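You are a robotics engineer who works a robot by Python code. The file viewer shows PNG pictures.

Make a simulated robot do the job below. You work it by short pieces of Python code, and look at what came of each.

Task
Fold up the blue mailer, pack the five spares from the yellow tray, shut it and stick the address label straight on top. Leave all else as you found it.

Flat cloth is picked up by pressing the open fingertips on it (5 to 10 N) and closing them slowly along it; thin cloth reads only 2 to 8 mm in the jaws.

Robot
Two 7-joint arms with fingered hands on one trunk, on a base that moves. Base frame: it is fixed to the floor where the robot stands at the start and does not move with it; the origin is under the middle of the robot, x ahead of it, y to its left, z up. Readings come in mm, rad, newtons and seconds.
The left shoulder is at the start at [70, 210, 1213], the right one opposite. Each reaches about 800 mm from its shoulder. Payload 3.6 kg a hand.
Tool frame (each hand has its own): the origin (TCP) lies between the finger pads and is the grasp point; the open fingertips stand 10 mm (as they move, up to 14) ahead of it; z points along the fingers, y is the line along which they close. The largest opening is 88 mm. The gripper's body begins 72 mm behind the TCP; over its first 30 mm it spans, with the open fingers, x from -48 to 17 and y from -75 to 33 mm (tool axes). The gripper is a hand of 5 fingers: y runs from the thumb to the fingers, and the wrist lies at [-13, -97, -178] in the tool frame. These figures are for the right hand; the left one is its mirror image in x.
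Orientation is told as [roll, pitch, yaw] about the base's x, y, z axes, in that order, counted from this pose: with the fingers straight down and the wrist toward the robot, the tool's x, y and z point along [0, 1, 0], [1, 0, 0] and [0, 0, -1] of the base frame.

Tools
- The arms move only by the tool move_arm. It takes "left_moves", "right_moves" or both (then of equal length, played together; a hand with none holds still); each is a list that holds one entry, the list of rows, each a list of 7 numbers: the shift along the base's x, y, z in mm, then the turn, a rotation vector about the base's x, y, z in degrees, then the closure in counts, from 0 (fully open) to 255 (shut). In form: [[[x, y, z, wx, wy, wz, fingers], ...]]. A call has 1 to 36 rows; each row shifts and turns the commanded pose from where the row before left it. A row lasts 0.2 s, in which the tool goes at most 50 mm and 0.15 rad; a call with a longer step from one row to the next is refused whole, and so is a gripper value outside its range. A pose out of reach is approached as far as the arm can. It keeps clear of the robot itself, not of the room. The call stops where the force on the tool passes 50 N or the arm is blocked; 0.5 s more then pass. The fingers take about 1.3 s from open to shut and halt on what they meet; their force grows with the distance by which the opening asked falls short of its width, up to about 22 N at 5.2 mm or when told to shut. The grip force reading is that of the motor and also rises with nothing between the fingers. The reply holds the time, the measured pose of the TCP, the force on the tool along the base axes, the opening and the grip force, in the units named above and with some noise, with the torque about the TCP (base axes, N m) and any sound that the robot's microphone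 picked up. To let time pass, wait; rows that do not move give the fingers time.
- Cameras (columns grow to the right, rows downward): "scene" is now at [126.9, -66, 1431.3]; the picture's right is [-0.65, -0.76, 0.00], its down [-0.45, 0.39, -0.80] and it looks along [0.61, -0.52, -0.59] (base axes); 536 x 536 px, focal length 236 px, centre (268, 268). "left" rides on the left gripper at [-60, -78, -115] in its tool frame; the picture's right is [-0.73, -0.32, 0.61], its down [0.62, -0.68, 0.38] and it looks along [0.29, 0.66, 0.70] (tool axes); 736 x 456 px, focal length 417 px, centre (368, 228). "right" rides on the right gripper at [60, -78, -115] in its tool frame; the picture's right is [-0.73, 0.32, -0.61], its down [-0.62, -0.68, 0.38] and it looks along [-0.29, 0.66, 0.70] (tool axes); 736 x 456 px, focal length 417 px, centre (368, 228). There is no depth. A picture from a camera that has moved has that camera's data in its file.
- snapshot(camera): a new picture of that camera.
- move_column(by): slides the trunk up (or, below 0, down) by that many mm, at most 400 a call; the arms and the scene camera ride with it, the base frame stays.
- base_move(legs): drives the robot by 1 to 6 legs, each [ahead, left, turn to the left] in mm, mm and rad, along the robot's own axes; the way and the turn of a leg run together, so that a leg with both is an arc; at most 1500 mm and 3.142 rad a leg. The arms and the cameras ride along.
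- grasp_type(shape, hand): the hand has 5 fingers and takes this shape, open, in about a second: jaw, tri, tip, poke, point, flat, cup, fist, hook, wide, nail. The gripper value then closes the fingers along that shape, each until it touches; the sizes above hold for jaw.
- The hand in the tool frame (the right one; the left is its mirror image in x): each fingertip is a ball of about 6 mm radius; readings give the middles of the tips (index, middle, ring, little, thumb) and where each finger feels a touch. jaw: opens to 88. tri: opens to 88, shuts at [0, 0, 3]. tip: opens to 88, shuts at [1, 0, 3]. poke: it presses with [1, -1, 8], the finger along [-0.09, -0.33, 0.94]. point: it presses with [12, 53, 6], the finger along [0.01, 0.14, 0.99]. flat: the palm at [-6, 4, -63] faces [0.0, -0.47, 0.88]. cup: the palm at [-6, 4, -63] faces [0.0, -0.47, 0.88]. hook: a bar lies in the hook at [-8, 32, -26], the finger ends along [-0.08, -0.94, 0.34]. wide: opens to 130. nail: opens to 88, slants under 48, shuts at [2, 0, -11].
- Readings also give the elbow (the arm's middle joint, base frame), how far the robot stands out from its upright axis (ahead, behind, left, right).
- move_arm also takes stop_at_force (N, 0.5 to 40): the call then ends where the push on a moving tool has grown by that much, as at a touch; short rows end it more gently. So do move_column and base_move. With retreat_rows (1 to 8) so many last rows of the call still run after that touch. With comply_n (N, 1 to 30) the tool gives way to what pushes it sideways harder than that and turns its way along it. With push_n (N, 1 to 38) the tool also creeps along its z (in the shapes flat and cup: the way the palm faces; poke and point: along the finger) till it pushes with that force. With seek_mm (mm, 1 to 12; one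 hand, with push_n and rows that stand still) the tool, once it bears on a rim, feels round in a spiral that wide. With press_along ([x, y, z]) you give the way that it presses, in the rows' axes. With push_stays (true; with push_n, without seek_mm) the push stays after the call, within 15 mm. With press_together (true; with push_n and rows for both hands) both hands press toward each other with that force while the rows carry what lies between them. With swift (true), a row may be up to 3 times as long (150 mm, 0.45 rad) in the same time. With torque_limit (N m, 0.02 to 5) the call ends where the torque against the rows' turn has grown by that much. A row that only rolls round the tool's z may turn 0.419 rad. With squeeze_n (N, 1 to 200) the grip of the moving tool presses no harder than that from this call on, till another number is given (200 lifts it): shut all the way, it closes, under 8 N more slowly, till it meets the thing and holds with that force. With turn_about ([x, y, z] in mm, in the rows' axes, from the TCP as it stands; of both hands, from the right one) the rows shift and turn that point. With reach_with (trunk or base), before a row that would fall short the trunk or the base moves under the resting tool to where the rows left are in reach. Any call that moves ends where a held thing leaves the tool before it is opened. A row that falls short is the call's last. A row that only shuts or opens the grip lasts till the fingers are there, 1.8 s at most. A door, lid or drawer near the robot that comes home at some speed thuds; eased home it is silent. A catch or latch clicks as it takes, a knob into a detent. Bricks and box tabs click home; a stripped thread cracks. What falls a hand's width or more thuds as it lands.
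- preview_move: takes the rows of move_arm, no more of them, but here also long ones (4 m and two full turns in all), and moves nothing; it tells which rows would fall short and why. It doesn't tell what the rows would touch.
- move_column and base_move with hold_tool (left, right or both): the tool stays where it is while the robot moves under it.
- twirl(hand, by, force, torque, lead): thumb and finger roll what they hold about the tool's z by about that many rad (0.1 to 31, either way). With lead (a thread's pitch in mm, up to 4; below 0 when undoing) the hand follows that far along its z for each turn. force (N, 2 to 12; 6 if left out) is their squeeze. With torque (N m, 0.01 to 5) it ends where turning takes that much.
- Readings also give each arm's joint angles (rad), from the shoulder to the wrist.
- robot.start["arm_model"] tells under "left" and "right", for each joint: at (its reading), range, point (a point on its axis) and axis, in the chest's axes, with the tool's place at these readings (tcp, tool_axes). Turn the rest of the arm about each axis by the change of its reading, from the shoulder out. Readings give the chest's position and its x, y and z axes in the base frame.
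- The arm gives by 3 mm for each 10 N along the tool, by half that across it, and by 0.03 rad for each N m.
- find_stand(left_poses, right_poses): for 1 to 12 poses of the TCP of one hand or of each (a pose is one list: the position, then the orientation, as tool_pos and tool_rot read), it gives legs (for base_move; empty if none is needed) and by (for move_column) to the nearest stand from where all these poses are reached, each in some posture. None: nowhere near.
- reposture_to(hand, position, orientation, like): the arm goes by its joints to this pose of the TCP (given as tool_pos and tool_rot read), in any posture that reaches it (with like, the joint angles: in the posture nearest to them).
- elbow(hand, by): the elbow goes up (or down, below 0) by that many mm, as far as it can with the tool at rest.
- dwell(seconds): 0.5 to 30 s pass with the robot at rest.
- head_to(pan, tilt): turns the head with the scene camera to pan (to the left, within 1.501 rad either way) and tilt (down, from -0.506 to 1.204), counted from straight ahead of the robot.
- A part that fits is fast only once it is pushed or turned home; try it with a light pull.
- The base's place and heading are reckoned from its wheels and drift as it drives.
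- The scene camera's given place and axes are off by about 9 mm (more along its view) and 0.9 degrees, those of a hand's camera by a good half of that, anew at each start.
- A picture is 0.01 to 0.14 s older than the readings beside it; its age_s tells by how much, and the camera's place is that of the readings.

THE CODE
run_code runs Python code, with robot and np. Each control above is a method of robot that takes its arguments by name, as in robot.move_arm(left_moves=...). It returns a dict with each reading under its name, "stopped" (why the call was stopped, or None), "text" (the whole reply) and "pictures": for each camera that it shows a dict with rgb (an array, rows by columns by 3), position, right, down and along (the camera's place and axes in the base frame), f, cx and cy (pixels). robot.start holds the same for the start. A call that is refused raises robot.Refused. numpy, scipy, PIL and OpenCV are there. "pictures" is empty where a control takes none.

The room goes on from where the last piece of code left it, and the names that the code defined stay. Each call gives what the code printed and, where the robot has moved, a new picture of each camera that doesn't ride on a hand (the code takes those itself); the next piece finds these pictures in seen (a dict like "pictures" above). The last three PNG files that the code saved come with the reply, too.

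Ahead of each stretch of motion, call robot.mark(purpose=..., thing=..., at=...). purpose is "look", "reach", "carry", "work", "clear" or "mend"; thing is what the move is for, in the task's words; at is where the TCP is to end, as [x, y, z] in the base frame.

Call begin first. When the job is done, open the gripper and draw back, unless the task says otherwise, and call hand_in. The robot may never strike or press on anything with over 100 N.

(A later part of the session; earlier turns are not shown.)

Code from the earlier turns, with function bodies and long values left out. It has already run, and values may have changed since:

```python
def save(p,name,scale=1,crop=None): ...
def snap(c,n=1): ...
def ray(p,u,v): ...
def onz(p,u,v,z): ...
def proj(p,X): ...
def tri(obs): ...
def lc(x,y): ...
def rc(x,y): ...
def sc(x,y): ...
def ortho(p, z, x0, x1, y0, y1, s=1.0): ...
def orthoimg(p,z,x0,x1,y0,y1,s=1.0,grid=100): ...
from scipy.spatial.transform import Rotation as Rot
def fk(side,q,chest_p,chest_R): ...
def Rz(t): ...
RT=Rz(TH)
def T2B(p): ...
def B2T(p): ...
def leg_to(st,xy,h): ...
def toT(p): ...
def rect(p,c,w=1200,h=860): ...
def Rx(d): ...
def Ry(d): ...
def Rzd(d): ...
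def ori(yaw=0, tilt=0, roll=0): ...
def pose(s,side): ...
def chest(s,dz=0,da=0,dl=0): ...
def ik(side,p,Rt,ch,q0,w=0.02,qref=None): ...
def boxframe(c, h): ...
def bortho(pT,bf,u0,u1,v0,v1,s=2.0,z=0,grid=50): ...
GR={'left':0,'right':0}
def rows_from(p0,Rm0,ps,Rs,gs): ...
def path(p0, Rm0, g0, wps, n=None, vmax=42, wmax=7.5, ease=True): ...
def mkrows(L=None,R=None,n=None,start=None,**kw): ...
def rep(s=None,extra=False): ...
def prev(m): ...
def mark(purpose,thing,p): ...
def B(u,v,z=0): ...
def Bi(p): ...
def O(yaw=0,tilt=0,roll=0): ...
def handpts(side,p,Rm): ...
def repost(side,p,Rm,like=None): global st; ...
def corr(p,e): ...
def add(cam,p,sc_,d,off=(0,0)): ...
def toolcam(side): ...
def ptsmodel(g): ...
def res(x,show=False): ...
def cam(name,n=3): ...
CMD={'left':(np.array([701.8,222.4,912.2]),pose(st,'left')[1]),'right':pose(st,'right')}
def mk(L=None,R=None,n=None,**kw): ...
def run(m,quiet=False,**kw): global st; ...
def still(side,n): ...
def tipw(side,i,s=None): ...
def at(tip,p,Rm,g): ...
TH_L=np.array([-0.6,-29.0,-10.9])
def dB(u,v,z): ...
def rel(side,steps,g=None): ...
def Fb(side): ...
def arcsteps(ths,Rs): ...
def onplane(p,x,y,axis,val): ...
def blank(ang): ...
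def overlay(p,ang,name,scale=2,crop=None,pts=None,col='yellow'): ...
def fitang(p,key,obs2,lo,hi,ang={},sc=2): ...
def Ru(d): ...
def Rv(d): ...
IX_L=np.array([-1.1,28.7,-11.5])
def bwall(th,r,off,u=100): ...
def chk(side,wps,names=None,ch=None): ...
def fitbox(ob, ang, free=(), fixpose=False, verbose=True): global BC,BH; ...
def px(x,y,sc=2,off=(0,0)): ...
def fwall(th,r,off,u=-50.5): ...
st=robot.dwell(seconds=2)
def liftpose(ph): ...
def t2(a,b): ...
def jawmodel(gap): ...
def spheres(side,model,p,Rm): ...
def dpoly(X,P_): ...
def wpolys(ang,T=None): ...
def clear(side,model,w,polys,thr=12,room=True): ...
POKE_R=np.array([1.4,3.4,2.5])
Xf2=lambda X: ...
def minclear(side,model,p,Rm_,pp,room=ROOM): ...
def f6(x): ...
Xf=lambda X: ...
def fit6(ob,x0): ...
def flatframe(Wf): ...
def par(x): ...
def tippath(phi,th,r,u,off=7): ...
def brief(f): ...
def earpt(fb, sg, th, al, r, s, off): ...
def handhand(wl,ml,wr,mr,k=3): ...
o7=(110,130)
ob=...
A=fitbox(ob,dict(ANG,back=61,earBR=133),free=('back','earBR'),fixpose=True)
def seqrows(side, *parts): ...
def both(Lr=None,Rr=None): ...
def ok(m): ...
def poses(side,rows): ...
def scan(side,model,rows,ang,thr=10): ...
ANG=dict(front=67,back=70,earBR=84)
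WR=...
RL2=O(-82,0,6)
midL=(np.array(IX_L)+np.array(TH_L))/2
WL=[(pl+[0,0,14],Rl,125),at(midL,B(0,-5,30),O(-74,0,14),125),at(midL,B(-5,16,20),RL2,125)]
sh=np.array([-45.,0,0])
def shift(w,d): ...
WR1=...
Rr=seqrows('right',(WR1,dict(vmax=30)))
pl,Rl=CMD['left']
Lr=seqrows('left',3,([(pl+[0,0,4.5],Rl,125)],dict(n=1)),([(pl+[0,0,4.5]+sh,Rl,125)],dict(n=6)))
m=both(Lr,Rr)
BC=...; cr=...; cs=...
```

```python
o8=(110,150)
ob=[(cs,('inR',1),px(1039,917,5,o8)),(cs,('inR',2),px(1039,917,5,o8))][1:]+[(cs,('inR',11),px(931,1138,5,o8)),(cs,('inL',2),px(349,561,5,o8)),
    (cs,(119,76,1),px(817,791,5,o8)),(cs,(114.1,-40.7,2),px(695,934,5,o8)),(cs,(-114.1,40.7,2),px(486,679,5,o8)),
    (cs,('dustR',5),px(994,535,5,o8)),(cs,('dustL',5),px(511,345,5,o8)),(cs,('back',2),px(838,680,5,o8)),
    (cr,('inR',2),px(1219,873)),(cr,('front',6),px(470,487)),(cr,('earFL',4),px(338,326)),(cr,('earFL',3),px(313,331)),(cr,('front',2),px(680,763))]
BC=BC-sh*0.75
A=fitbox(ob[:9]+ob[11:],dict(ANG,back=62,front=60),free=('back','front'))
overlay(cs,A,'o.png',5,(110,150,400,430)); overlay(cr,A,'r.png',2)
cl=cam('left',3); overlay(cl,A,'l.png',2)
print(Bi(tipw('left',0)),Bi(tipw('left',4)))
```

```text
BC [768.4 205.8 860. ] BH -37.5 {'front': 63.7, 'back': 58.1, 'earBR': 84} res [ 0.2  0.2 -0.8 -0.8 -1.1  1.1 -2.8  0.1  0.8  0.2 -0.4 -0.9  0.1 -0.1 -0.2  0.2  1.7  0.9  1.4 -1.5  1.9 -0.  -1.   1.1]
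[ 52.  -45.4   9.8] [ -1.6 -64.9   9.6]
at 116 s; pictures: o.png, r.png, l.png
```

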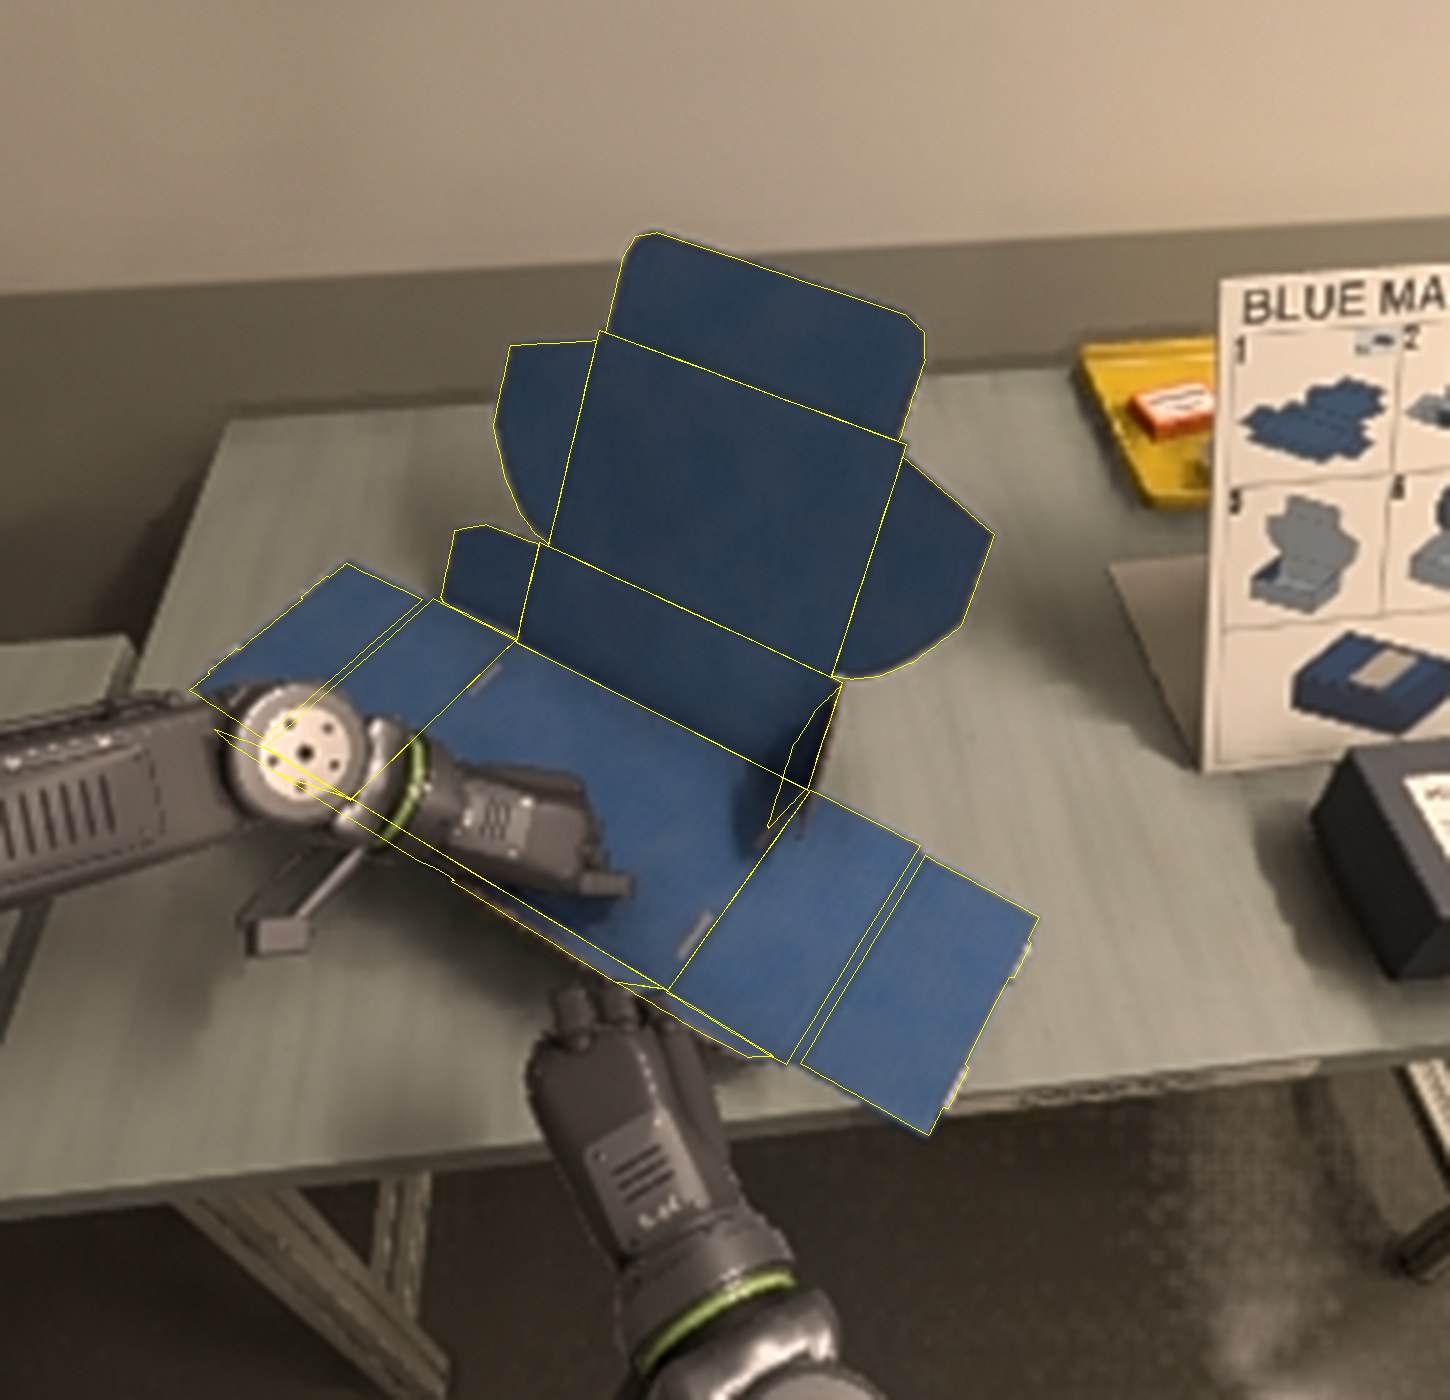

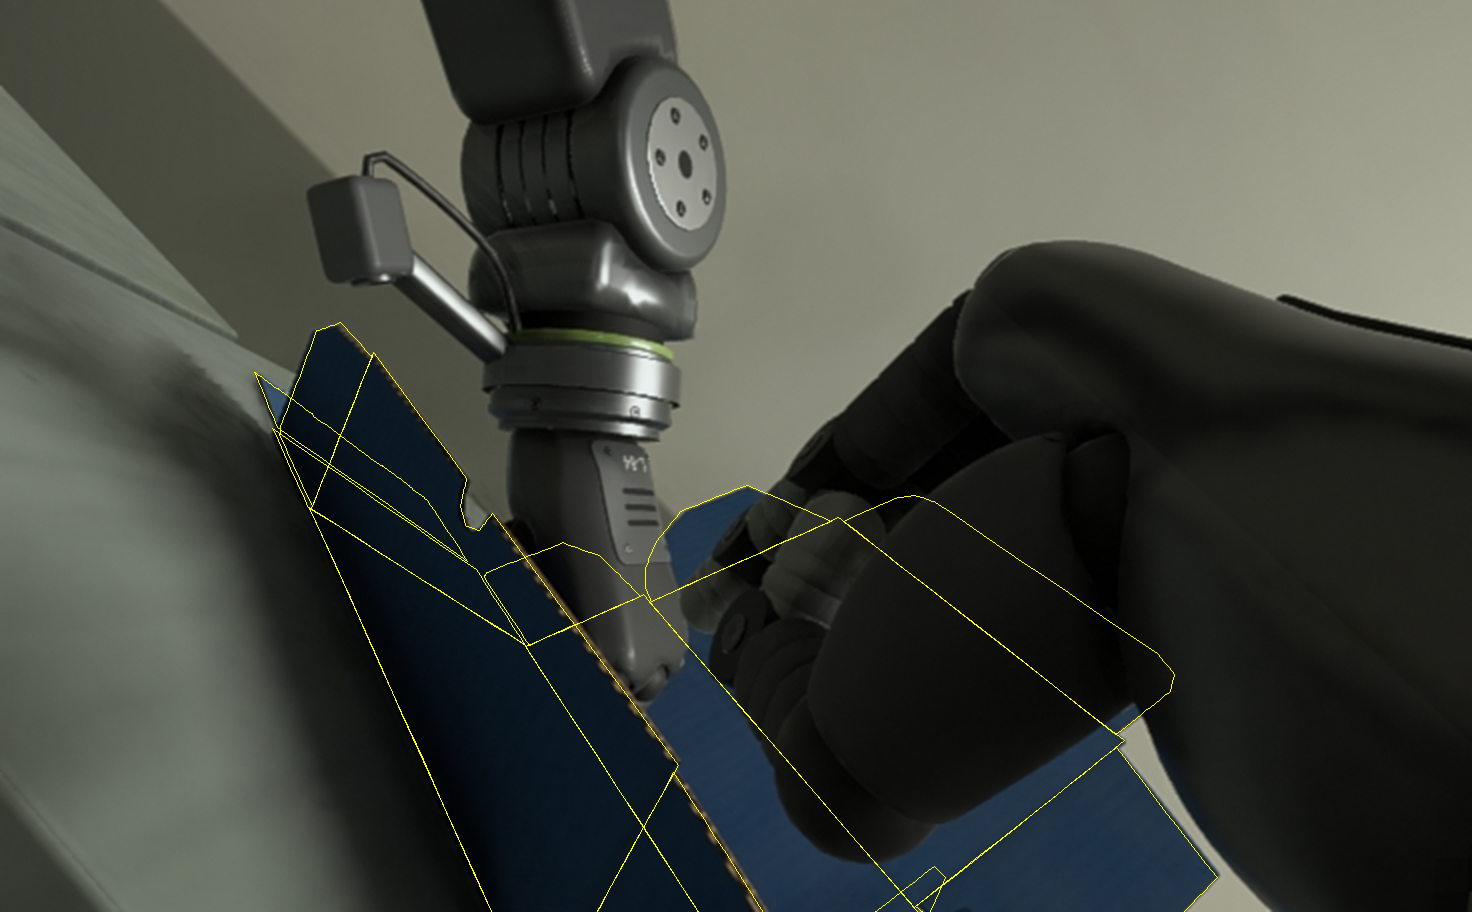

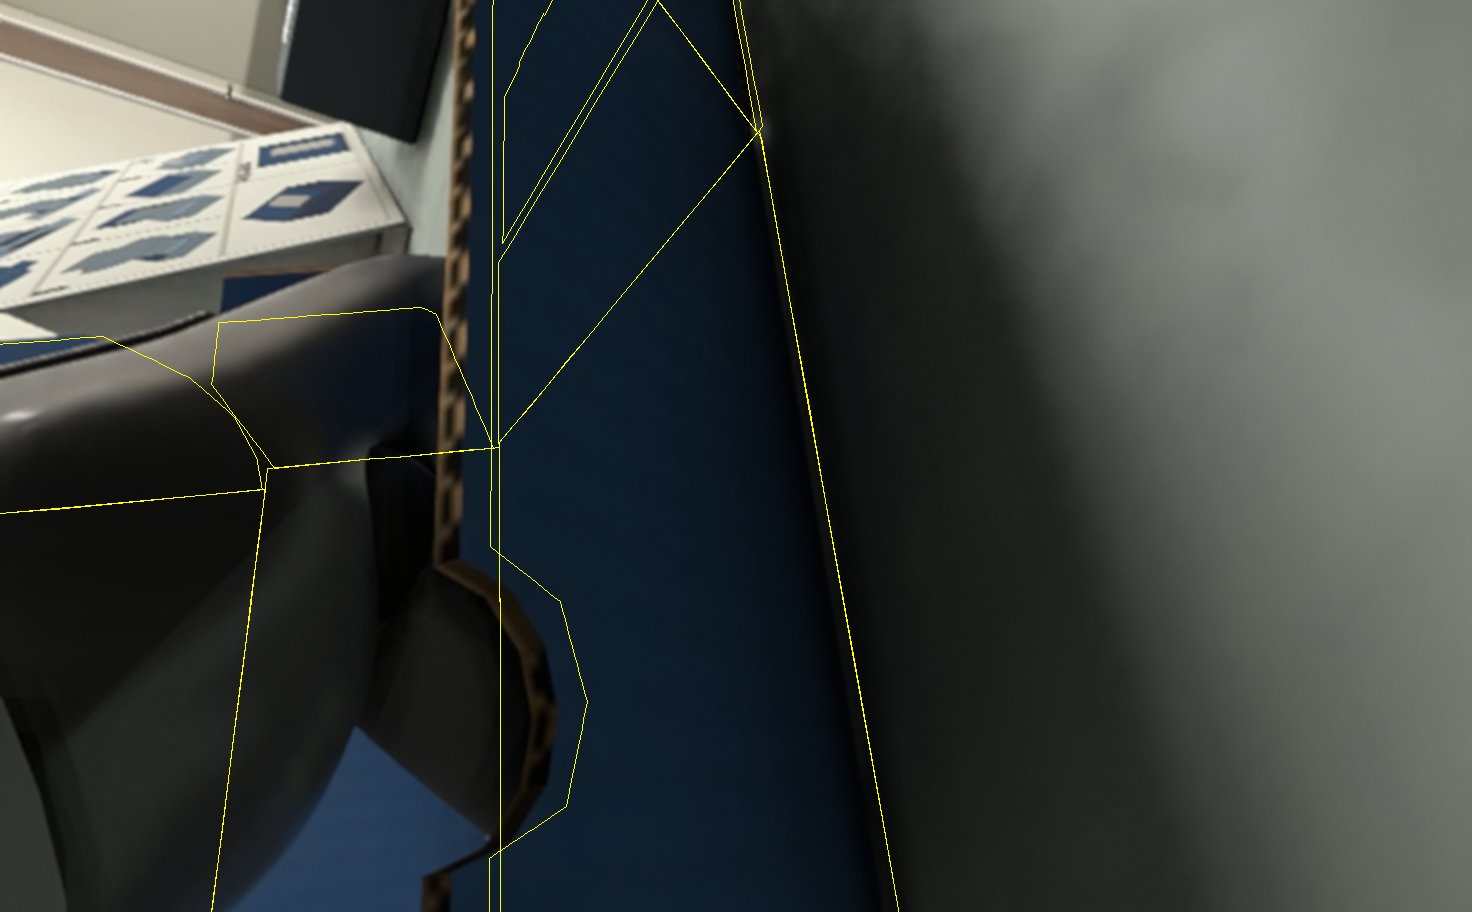

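```python
A2=fitbox([(cl,('earBR',3),px(223,279)),(cs,('earBR',2),px(801,838,5,o8))],dict(A,earBR=68),free=('earBR',),fixpose=True)
save(cs,'s.png',10,(245,265,305,335))
save(cs,'c.png',8,(345,195,495,310))
ANG=dict(A2)
```

```text
BC [768.4 205.8 860. ] BH -37.5 {'front': 63.7, 'back': 58.1, 'earBR': 69.9} res [ 6.1 -0.1 -1.8 -0.4]
at 116 s; pictures: s.png, c.png
```

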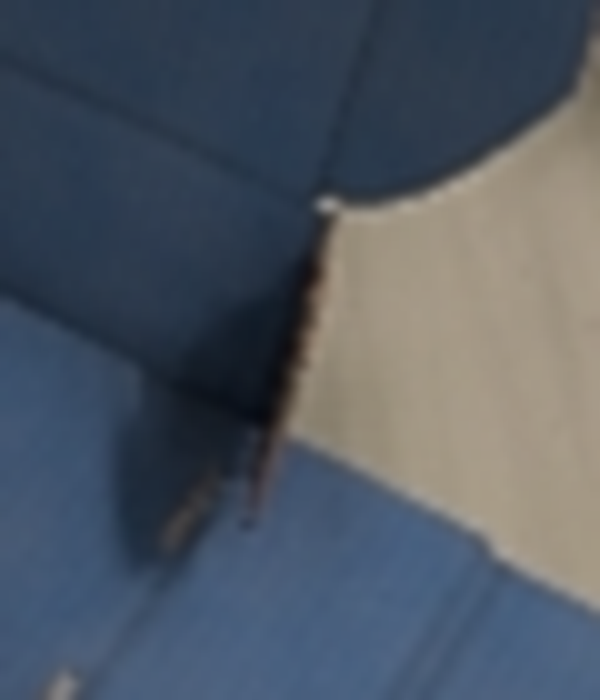

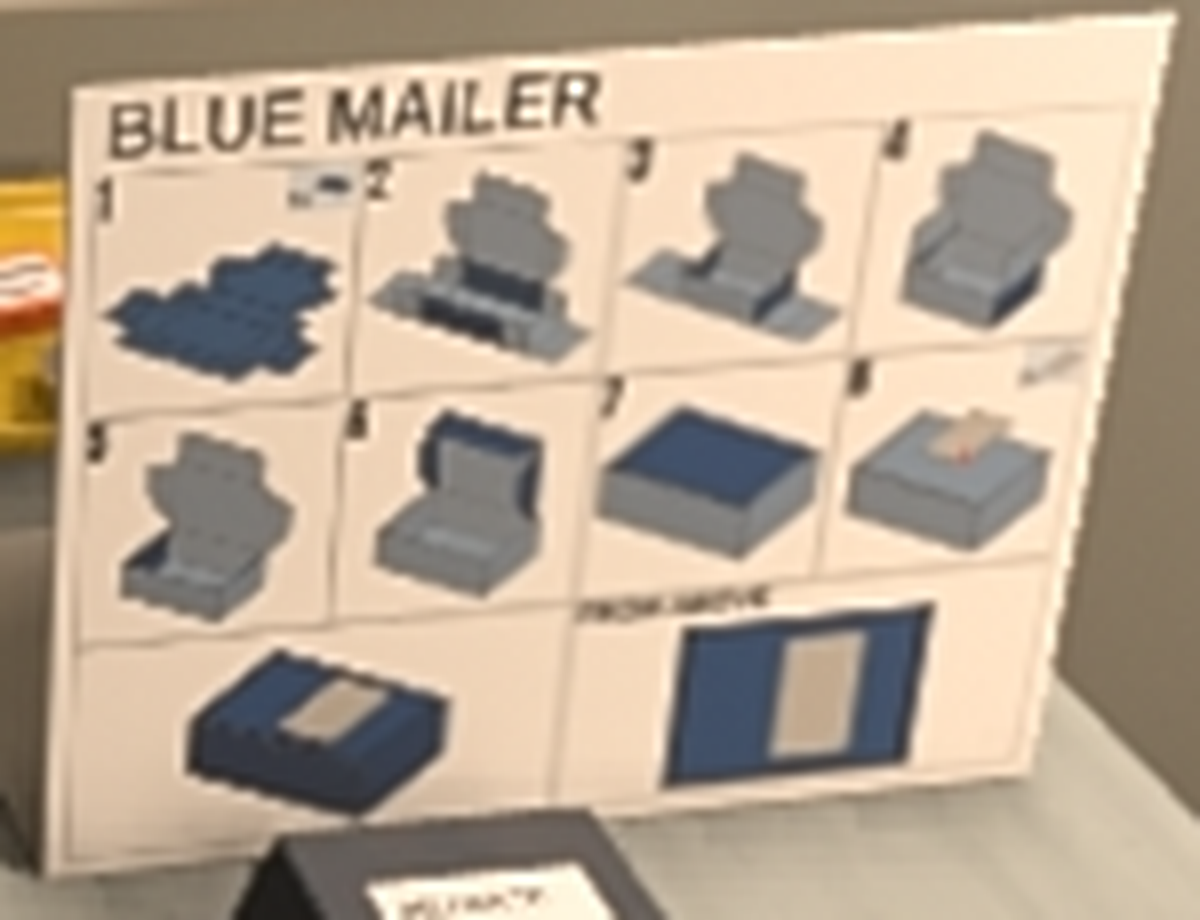

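```python
pl,Rl=pose(st,'left'); CMD['left']=(pl+[-2,-1,-3.5],Rl)
b0=Bi(pl); print(b0)
WL=[(B(b0[0]-1,b0[1]+6,22),Rl,125),
    (B(14,-58,72),O(-50,4,12),110),
    (B(-10,-92,98),O(-22,16,4),70),
    (fwall(64,93,0,u=-30),O(0,26,0),40)]
Lr=seqrows('left',(WL,dict(vmax=30)))
scan('left','nail44',Lr,ANG,8)
wR=pose(st,'right')
print([handhand(a,'nail44',wR,'poke',1) for a in poses('left',Lr)])
m=both(Lr); chk('left',WL)
if ok(m):
    mark('reach','front wall of the blue mailer',fwall(64,50,0,u=-30))
    run(m)
    CMD['left']=pose(st,'left')
    st=robot.grasp_type(shape='jaw',hand='left'); GR['left']=0; rep()
    cs=cam('scene',3); overlay(cs,ANG,'o.png',5,(110,150,400,430))
    cl=cam('left',3); overlay(cl,ANG,'l.png',2)
    cr=cam('right',3); overlay(cr,ANG,'r.png',2)
```

```text
[ 24.9 -51.7  -1.1]
[[(87, 'mcp1', 'tip')], [(90, 'mcp1', 'tip')], [(99, 'mcp1', 'tip')], [(105, 'mcp1', 'pip2')], [(108, 'cam', 'pip')], [(109, 'cam', 'pip')], [(111, 'cam', 'pip')], [(109, 'cam', 'pip')], [(105, 'cam', 'pip')], [(102, 'cam', 'pip')], [(100, 'cam', 'pip')]]
l 0 tcp [717.6 214.8 882. ] [1.0, 0.68, -1.44, 1.51, 1.68, -0.75, -1.4] err 0.0 m 0.66 j6 elb [ 494.6  517.4 1136.2] wr [ 696.3  322.5 1052.6]
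l 1 tcp [713.8 230.1 932. ] [1.01, 0.78, -1.34, 1.68, 1.54, -0.78, -0.89] err 0.0 m 0.64 j6 elb [ 481.3  542.8 1150.1] wr [ 684.4  337.8 1101.4]
l 2 tcp [701.5 269.8 958. ] [0.84, 1.01, -1.21, 1.9, 1.31, -0.52, -0.31] err 0.0 m 0.61 j4 elb [ 421.9  592.4 1154.1] wr [ 629.4  392.4 1102.7]
l 3 tcp [694.  300.8 944.6] [0.37, 1.05, -0.85, 2.02, 0.55, -0.37, 0.43] err 0.0 m 0.49 j4 elb [ 356.   602.1 1117.5] wr [ 570.8  411.2 1061.9]
11 rows: every row is in reach
  cmd-meas left [-0.1 -0.3 -0.8]
t 120.1 stopped: None
  left [694.1 301.1 945.4] yaw -37.8 tilt 25.7 roll -0.3 F [ 0.9  0.4 -0.2] gap 76.2 gf 0.1 q [0.61, 1.12, -1.15, 2.03, 0.32, -0.31, 0.77]
  right [572.1 196.5 961. ] yaw 31.2 tilt 51.3 roll -11.3 F [-0.1 -0.5 -0.2] gap 0.1 gf 0.0 q [-0.05, 0.36, -1.13, 2.09, 1.88, 0.81, -1.95]
  > left joints allow a turn about the tool's z of: [0.175, -1.222]
t 121.0 stopped: None
  left [694.2 300.9 945.4] yaw -37.8 tilt 25.7 roll -0.3 F [ 0.9 -0.5  0.4] gap 80.5 gf 0.0 q [0.61, 1.12, -1.15, 2.03, 0.32, -0.31, 0.77]
  right [572.1 196.5 961. ] yaw 31.2 tilt 51.3 roll -11.3 F [-0.8 -0.4  0.7] gap 0.1 gf 0.1 q [-0.05, 0.36, -1.13, 2.09, 1.88, 0.81, -1.95]
at 121 s; pictures: scene, o.png, l.png, r.png
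```

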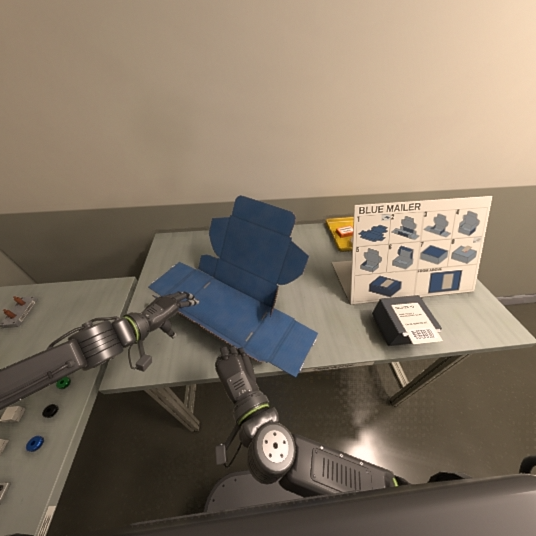

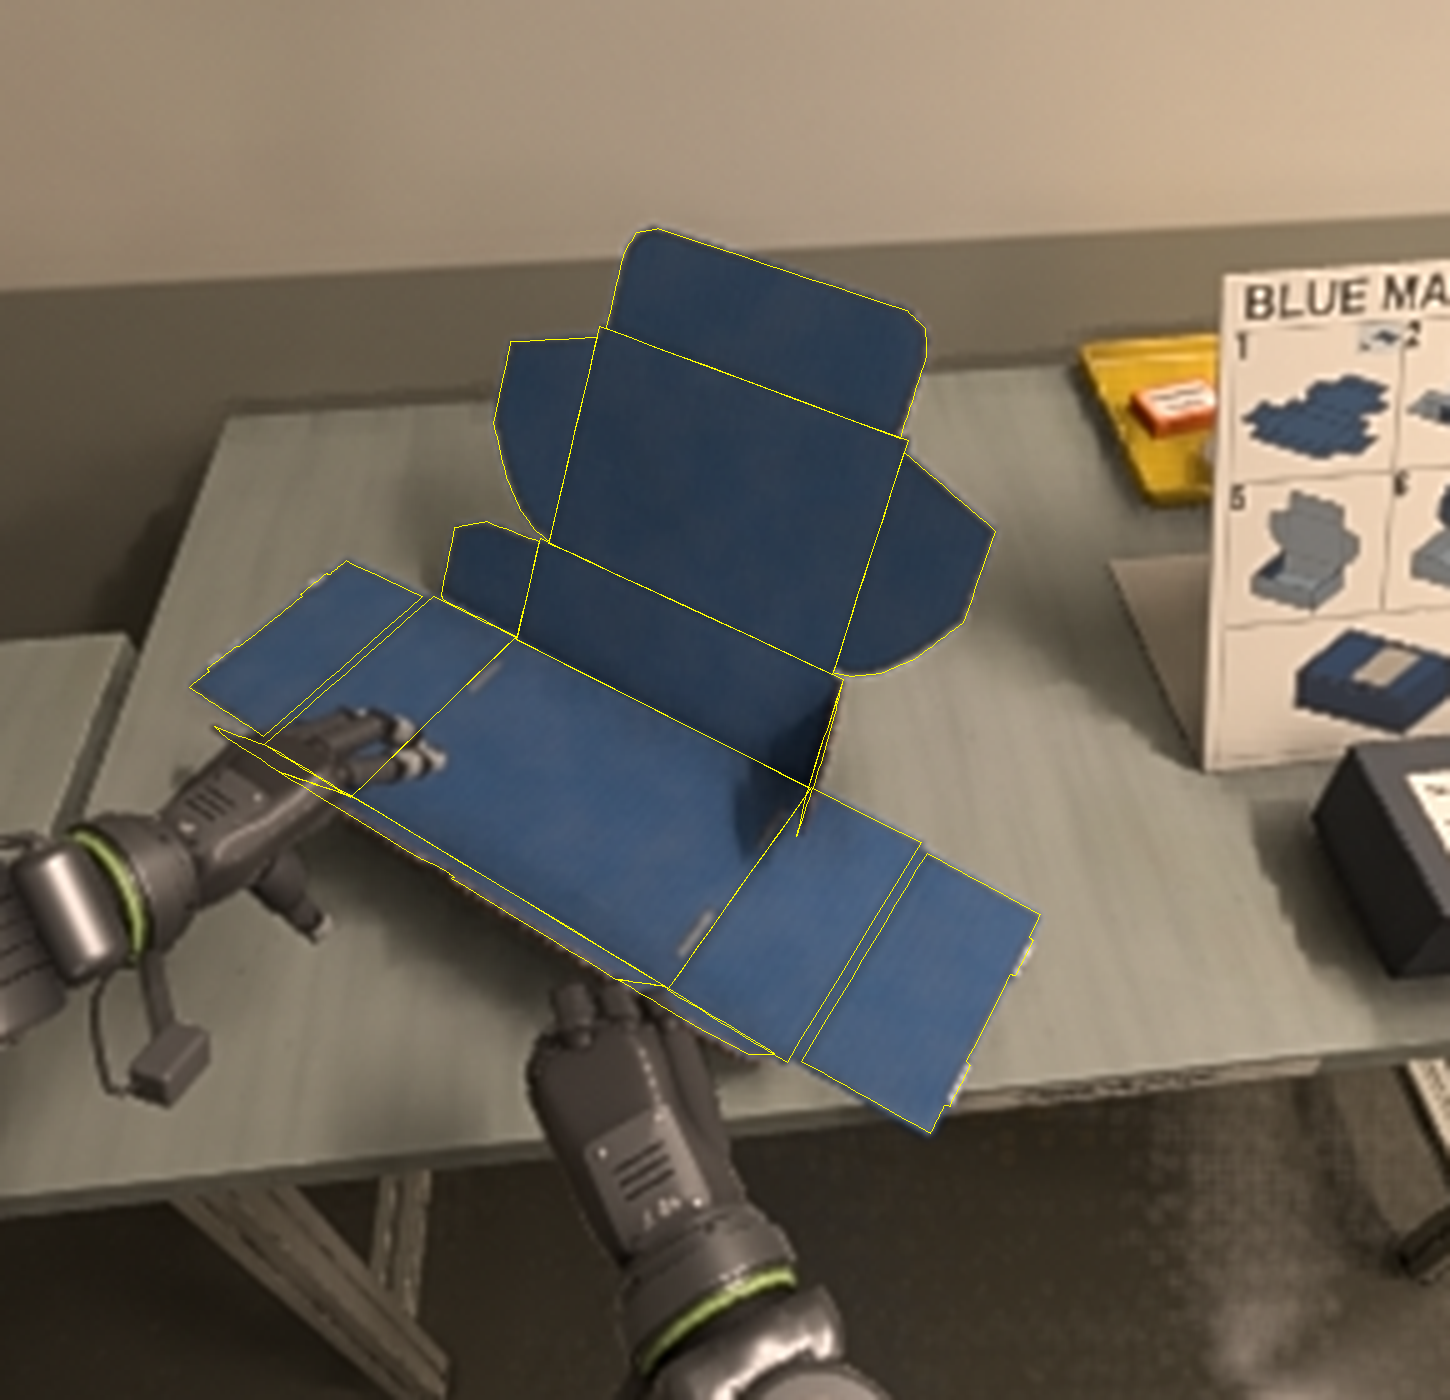

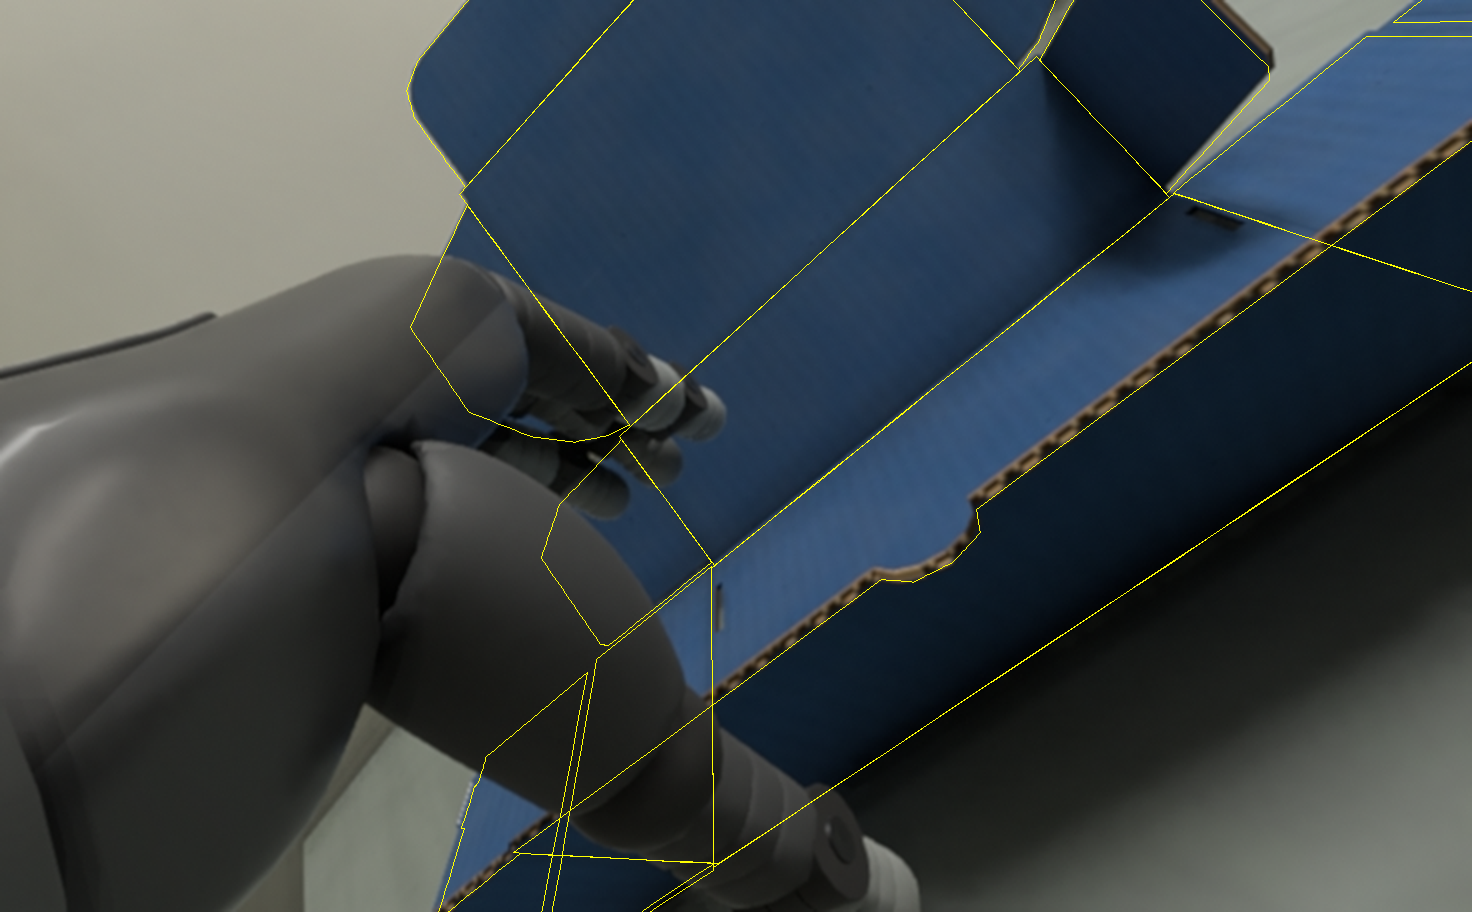

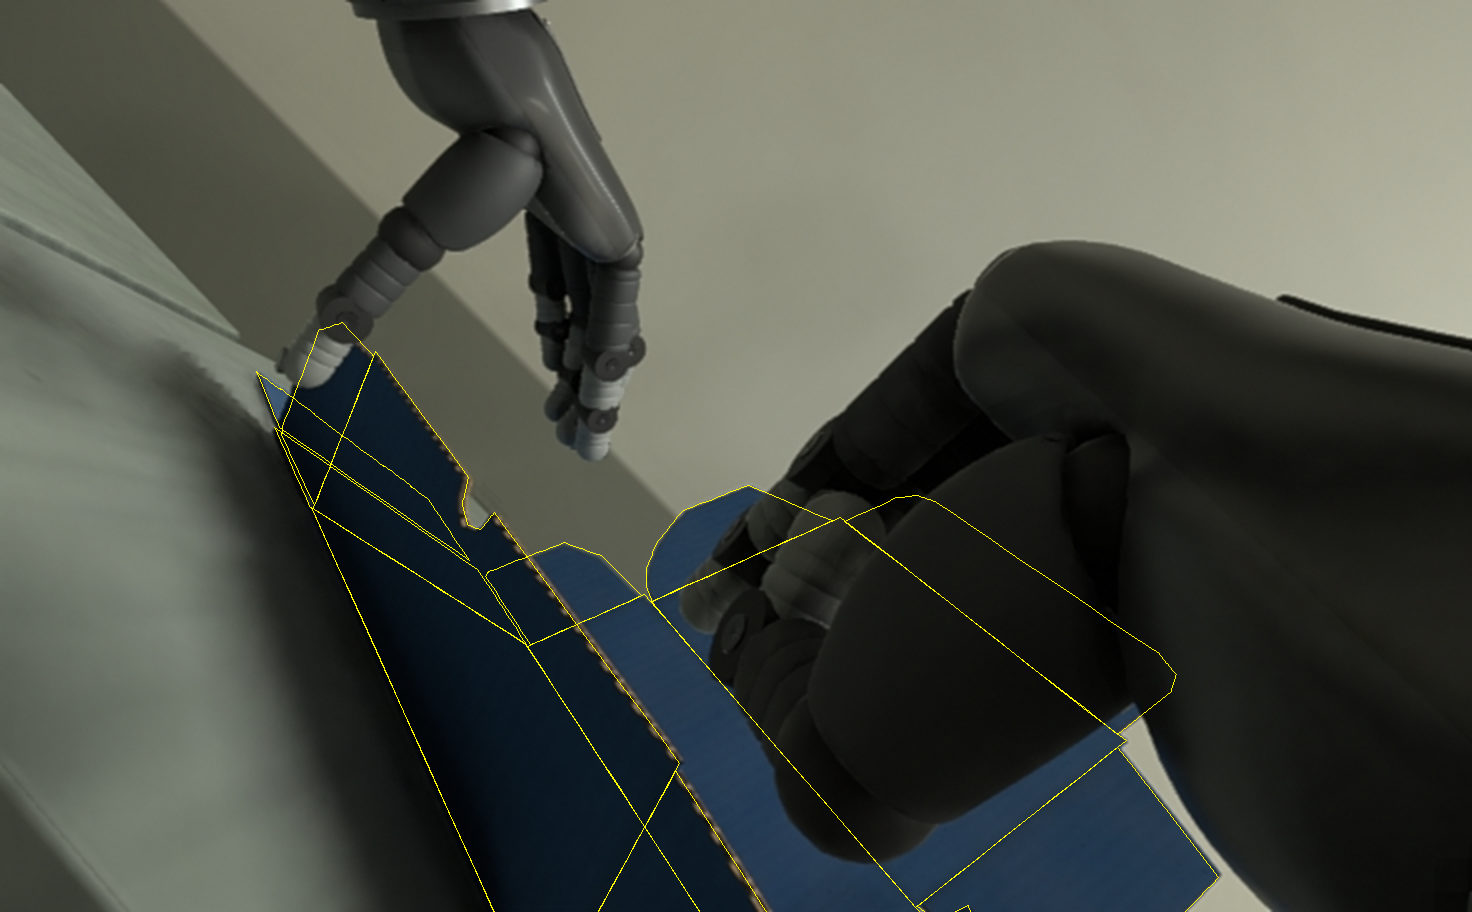

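```python
print(st['left_fingertips'],st['left_finger_gap'])
Rg=O(0,26,0)
pg=fwall(64.5,42,0,u=-30)
Lr=seqrows('left',([(pg,Rg,165)],dict(n=4)))+[[0,0,0,0,0,0,255]]
m=both(Lr)
if ok(m):
    mark('reach','front wall of the blue mailer',pg)
    run(m,squeeze_n=16)
    print(st['left_fingertips'])
    if st['left_finger_gap']<6 and not st['stopped']:
        sh=np.array([-47.,0,0.5])
        mark('carry','blue mailer (to the table edge)',pg+sh)
        run(both(seqrows('left',([(CMD['left'][0]+sh,Rg,255)],dict(n=6)))))
        BC=BC+[-45,0,0]
    cs=cam('scene',3); overlay(cs,ANG,'o.png',5,(110,150,400,430))
    cl=cam('left',3); overlay(cl,ANG,'l.png',2)
    cr=cam('right',3); overlay(cr,ANG,'r.png',2)
```

```text
[[-5.6, 49.0, 2.4], [8.4, 44.1, 4.5], [23.2, 41.7, 1.8], [36.8, 42.0, -13.4], [-0.3, -50.7, 0.9]] 80.5
5 rows: every row is in reach
  cmd-meas left [1.2 0.6 0.1]
t 124.3 stopped: None
  left [710.8 286.3 898.8] yaw -37.7 tilt 26.1 roll 0.0 F [0.4 1.4 0. ] gap 0.0 gf 16.2 q [0.53, 0.98, -1.12, 1.86, 0.23, -0.26, 0.76]
  right [572.2 194.8 959.9] yaw 31.2 tilt 51.3 roll -11.3 F [0.3 1.  0.3] gap 0.1 gf 0.0 q [-0.05, 0.36, -1.13, 2.09, 1.88, 0.81, -1.95]
  > left_touch: [[-4.6, -1.1, 2.8], [9.4, -1.4, 3.2], [23.4, -1.2, 1.6], [35.7, -2.1, -8.8], [0.6, -4.2, 2.0]]
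  > left joints allow a turn about the tool's z of: [4.887, -1.745]
[[-4.5, 3.1, 2.5], [9.5, 3.2, 3.2], [23.6, 2.5, 0.1], [36.5, 1.2, -9.9], [0.0, -7.4, 2.5]]
  cmd-meas left [ 0.3 -0.7 -0.1]
t 126.1 stopped: None
  left [664.7 287.7 899.5] yaw -37.4 tilt 26.3 roll 0.0 F [0.1 0.8 0.6] gap 0.0 gf 15.6 q [0.32, 1.03, -0.97, 2.01, 0.1, -0.31, 0.82]
  right [572.2 194.8 959.9] yaw 31.2 tilt 51.3 roll -11.3 F [0.8 0.2 0.1] gap 0.1 gf 0.1 q [-0.04, 0.36, -1.13, 2.09, 1.88, 0.81, -1.95]
  > left_touch: [[-6.6, 0.0, 4.3], [8.1, -1.3, 2.9], [22.7, -2.0, -0.3], -, [-1.3, -4.2, 2.2]]
  > left joints allow a turn about the tool's z of: [4.887, -1.745]
at 126 s; pictures: scene, o.png, l.png, r.png
```

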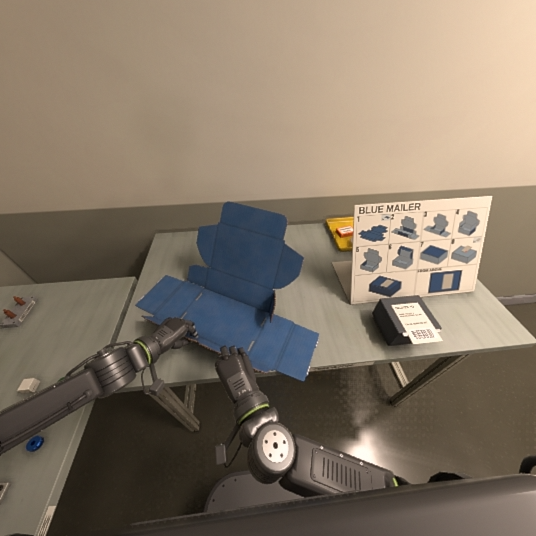

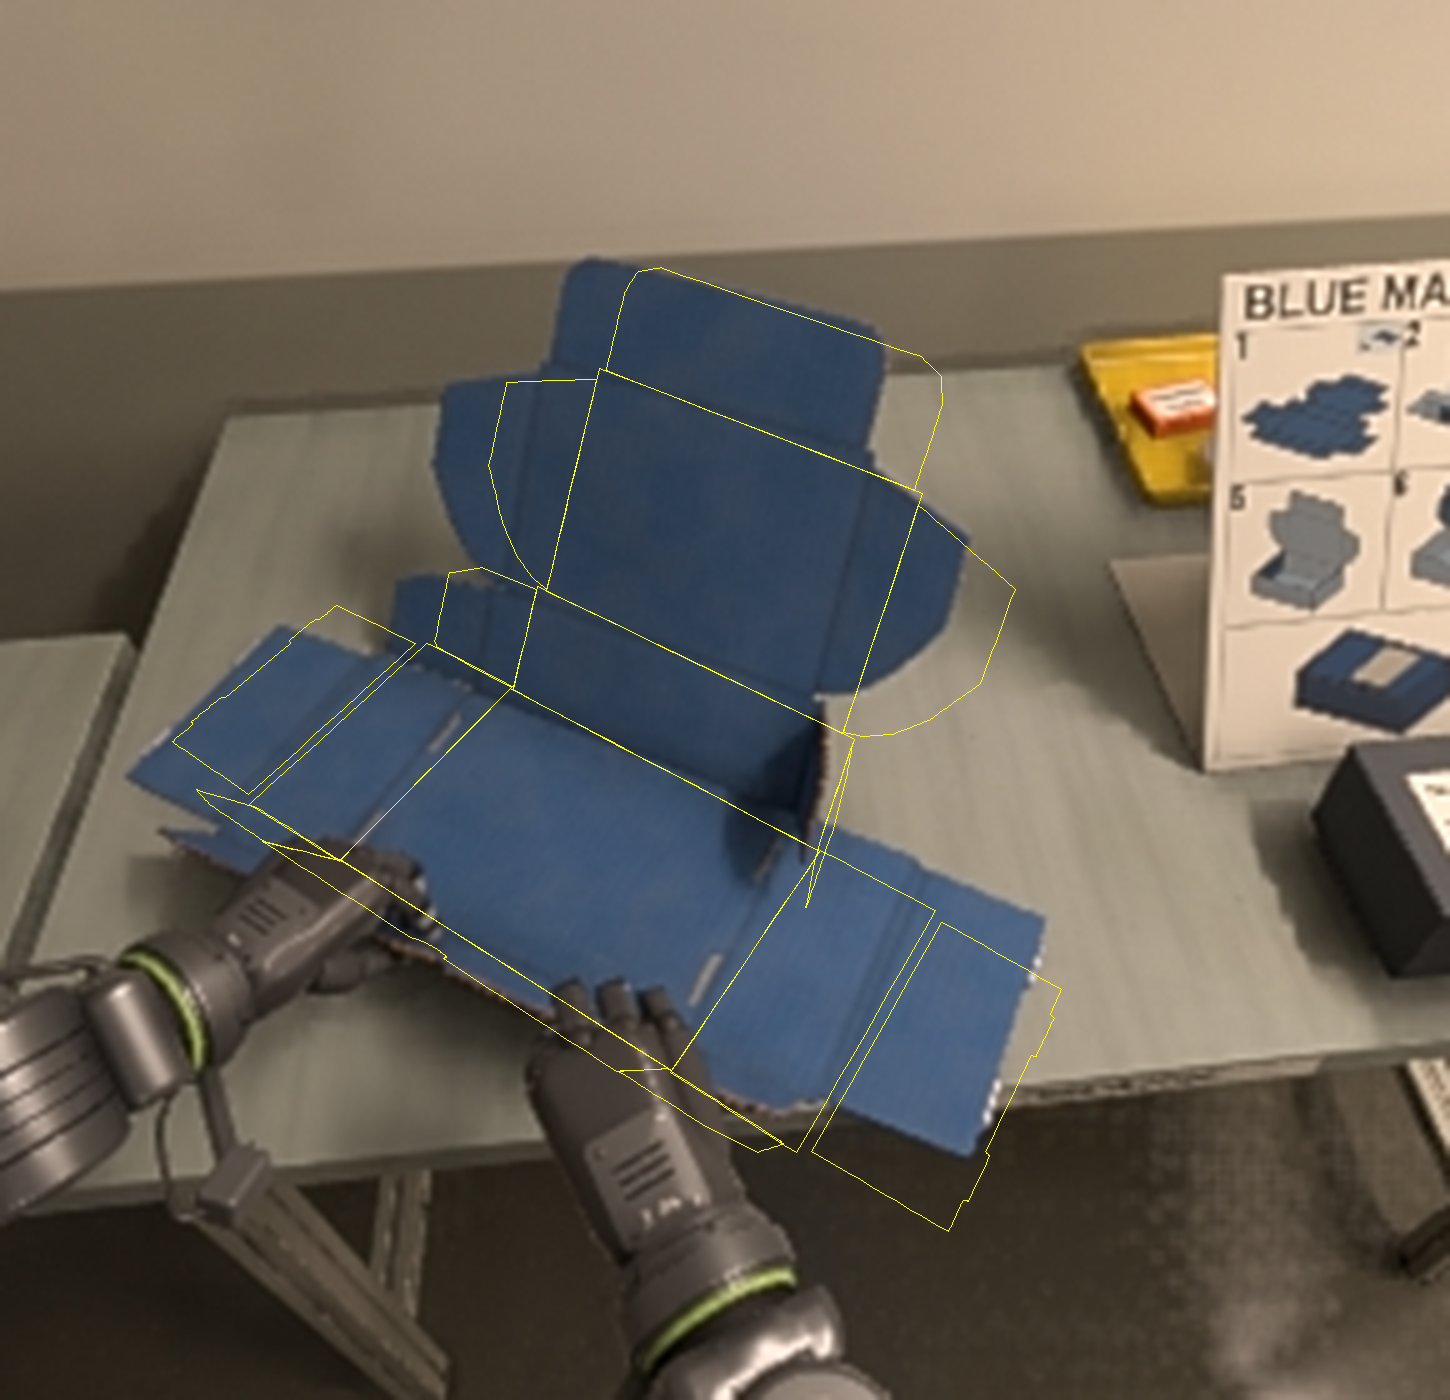

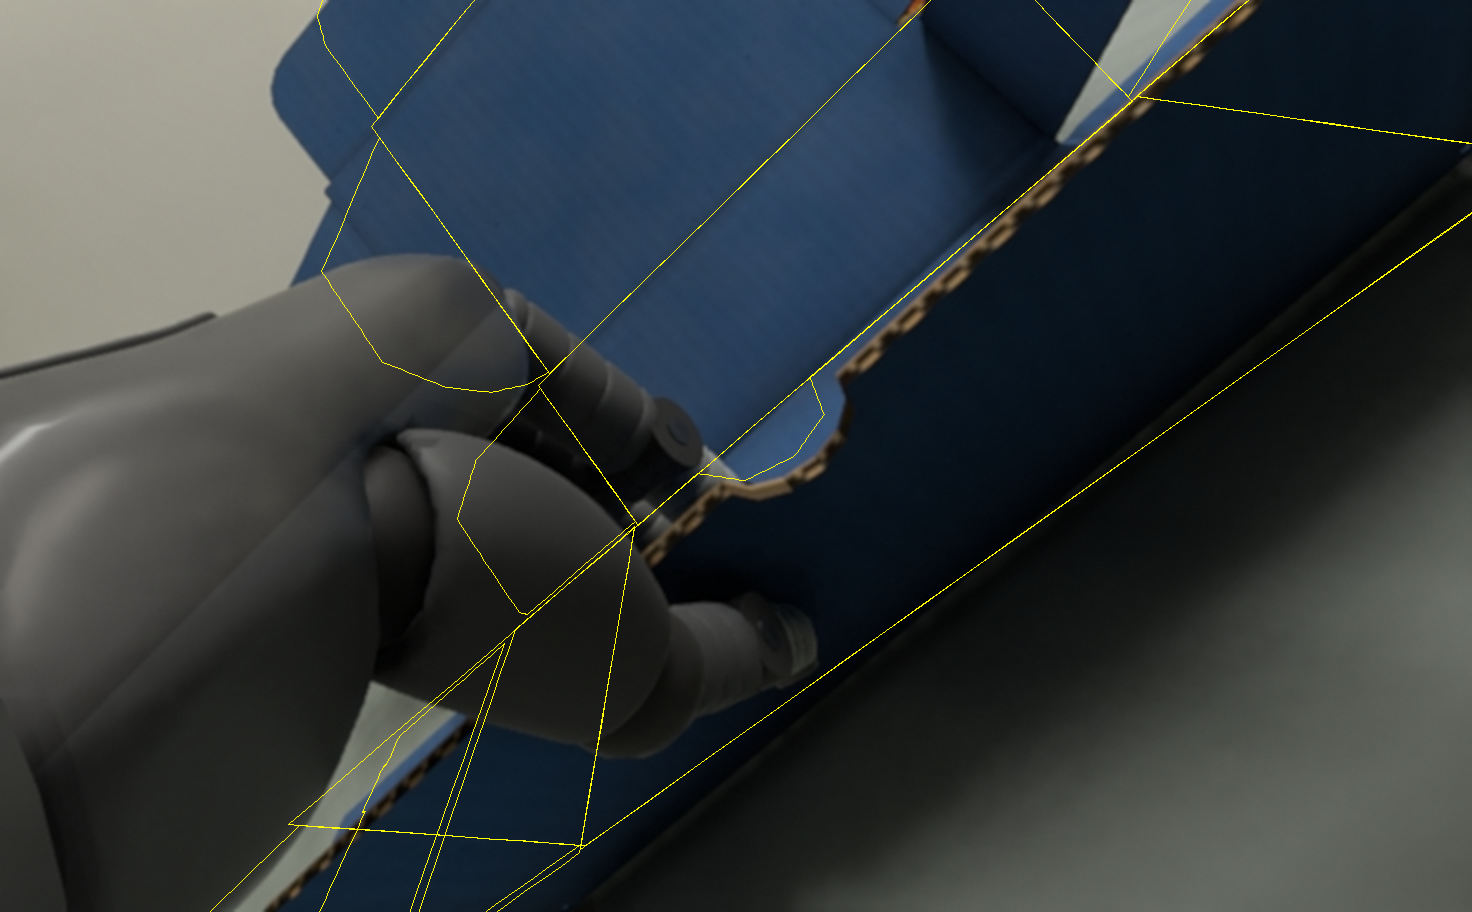

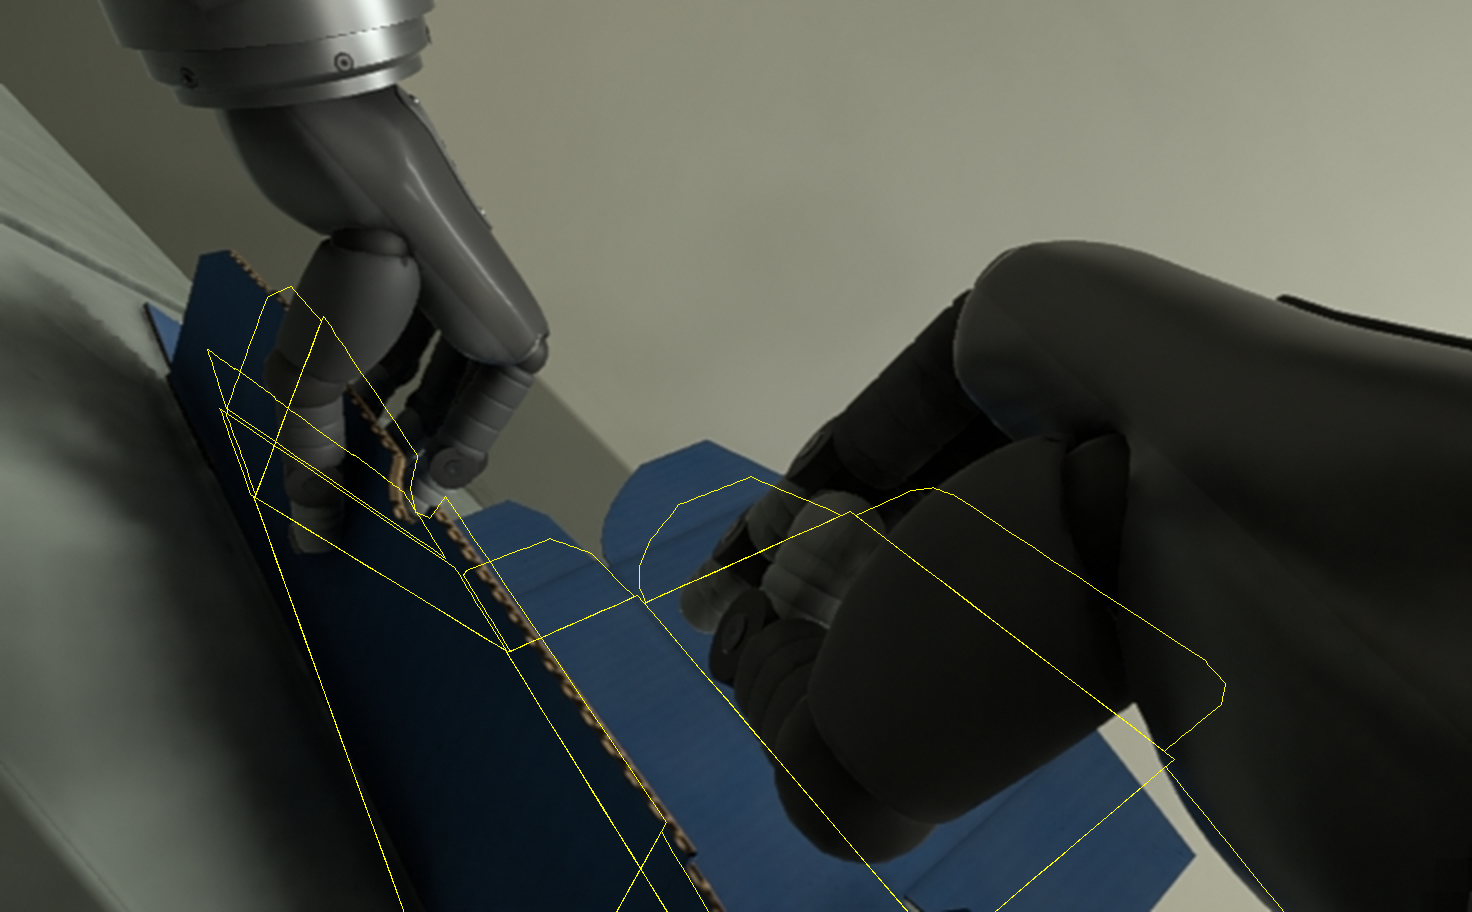

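```python
ob=[(cs,('inR',2),px(1046,917,5,o8)),(cs,('inR',11),px(973,1158,5,o8)),(cs,('inL',2),px(283,624,5,o8)),(cs,('inL',11),px(127,776,5,o8)),
    (cs,(114.1,-40.7,2),px(706,979,5,o8)),(cs,(-114.1,40.7,2),px(446,734,5,o8)),
    (cs,('dustR',5),px(970,541,5,o8)),(cs,('dustL',5),px(443,384,5,o8)),
    (cr,('inR',2),px(1196,855)),(cr,('earFL',4),px(230,251)),(cr,('earFL',3),px(201,256)),(cr,('front',2),px(696,853)),(cr,('inL',11),px(146,303)),(cr,('dustL',4),px(706,440)),
    (cl,(119,76,1),px(1058,141)),(cl,('front',3),px(845,385)),(cl,('front',7),px(725,490))]
A=fitbox(ob,dict(ANG,back=58,front=58),free=('back','front'))
overlay(cs,A,'o.png',5,(110,150,400,430)); overlay(cr,A,'r.png',2); overlay(cl,A,'l.png',2)
ANG=A
print(Bi(tipw('left',0)),Bi(tipw('left',4)),B(274.6,-70,0),B(119,-76,0))
```

```text
BC [732.6 214.8 860. ] BH -29.9 {'front': 58.6, 'back': 59.9, 'earBR': 69.9} res [  0.4  -1.1  -0.2  -2.8  -1.8   0.8  -0.5   1.1   0.6  -1.7  -0.1  -1.4  -1.4  -0.8  -3.5  -0.    1.3 414.7   1.8  -0.9   3.2   0.8  -1.4   3.6  -0.9  -0.3
 -34.7   8.5  -0.5   1.5  -2.7   0.    0.5   0.4]
[-21.4 -92.3  38.4] [ -29.  -100.2   34.6] [535.1  11.6 860. ] [607.4 149.5 860. ]
at 126 s; pictures: o.png, r.png, l.png
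```

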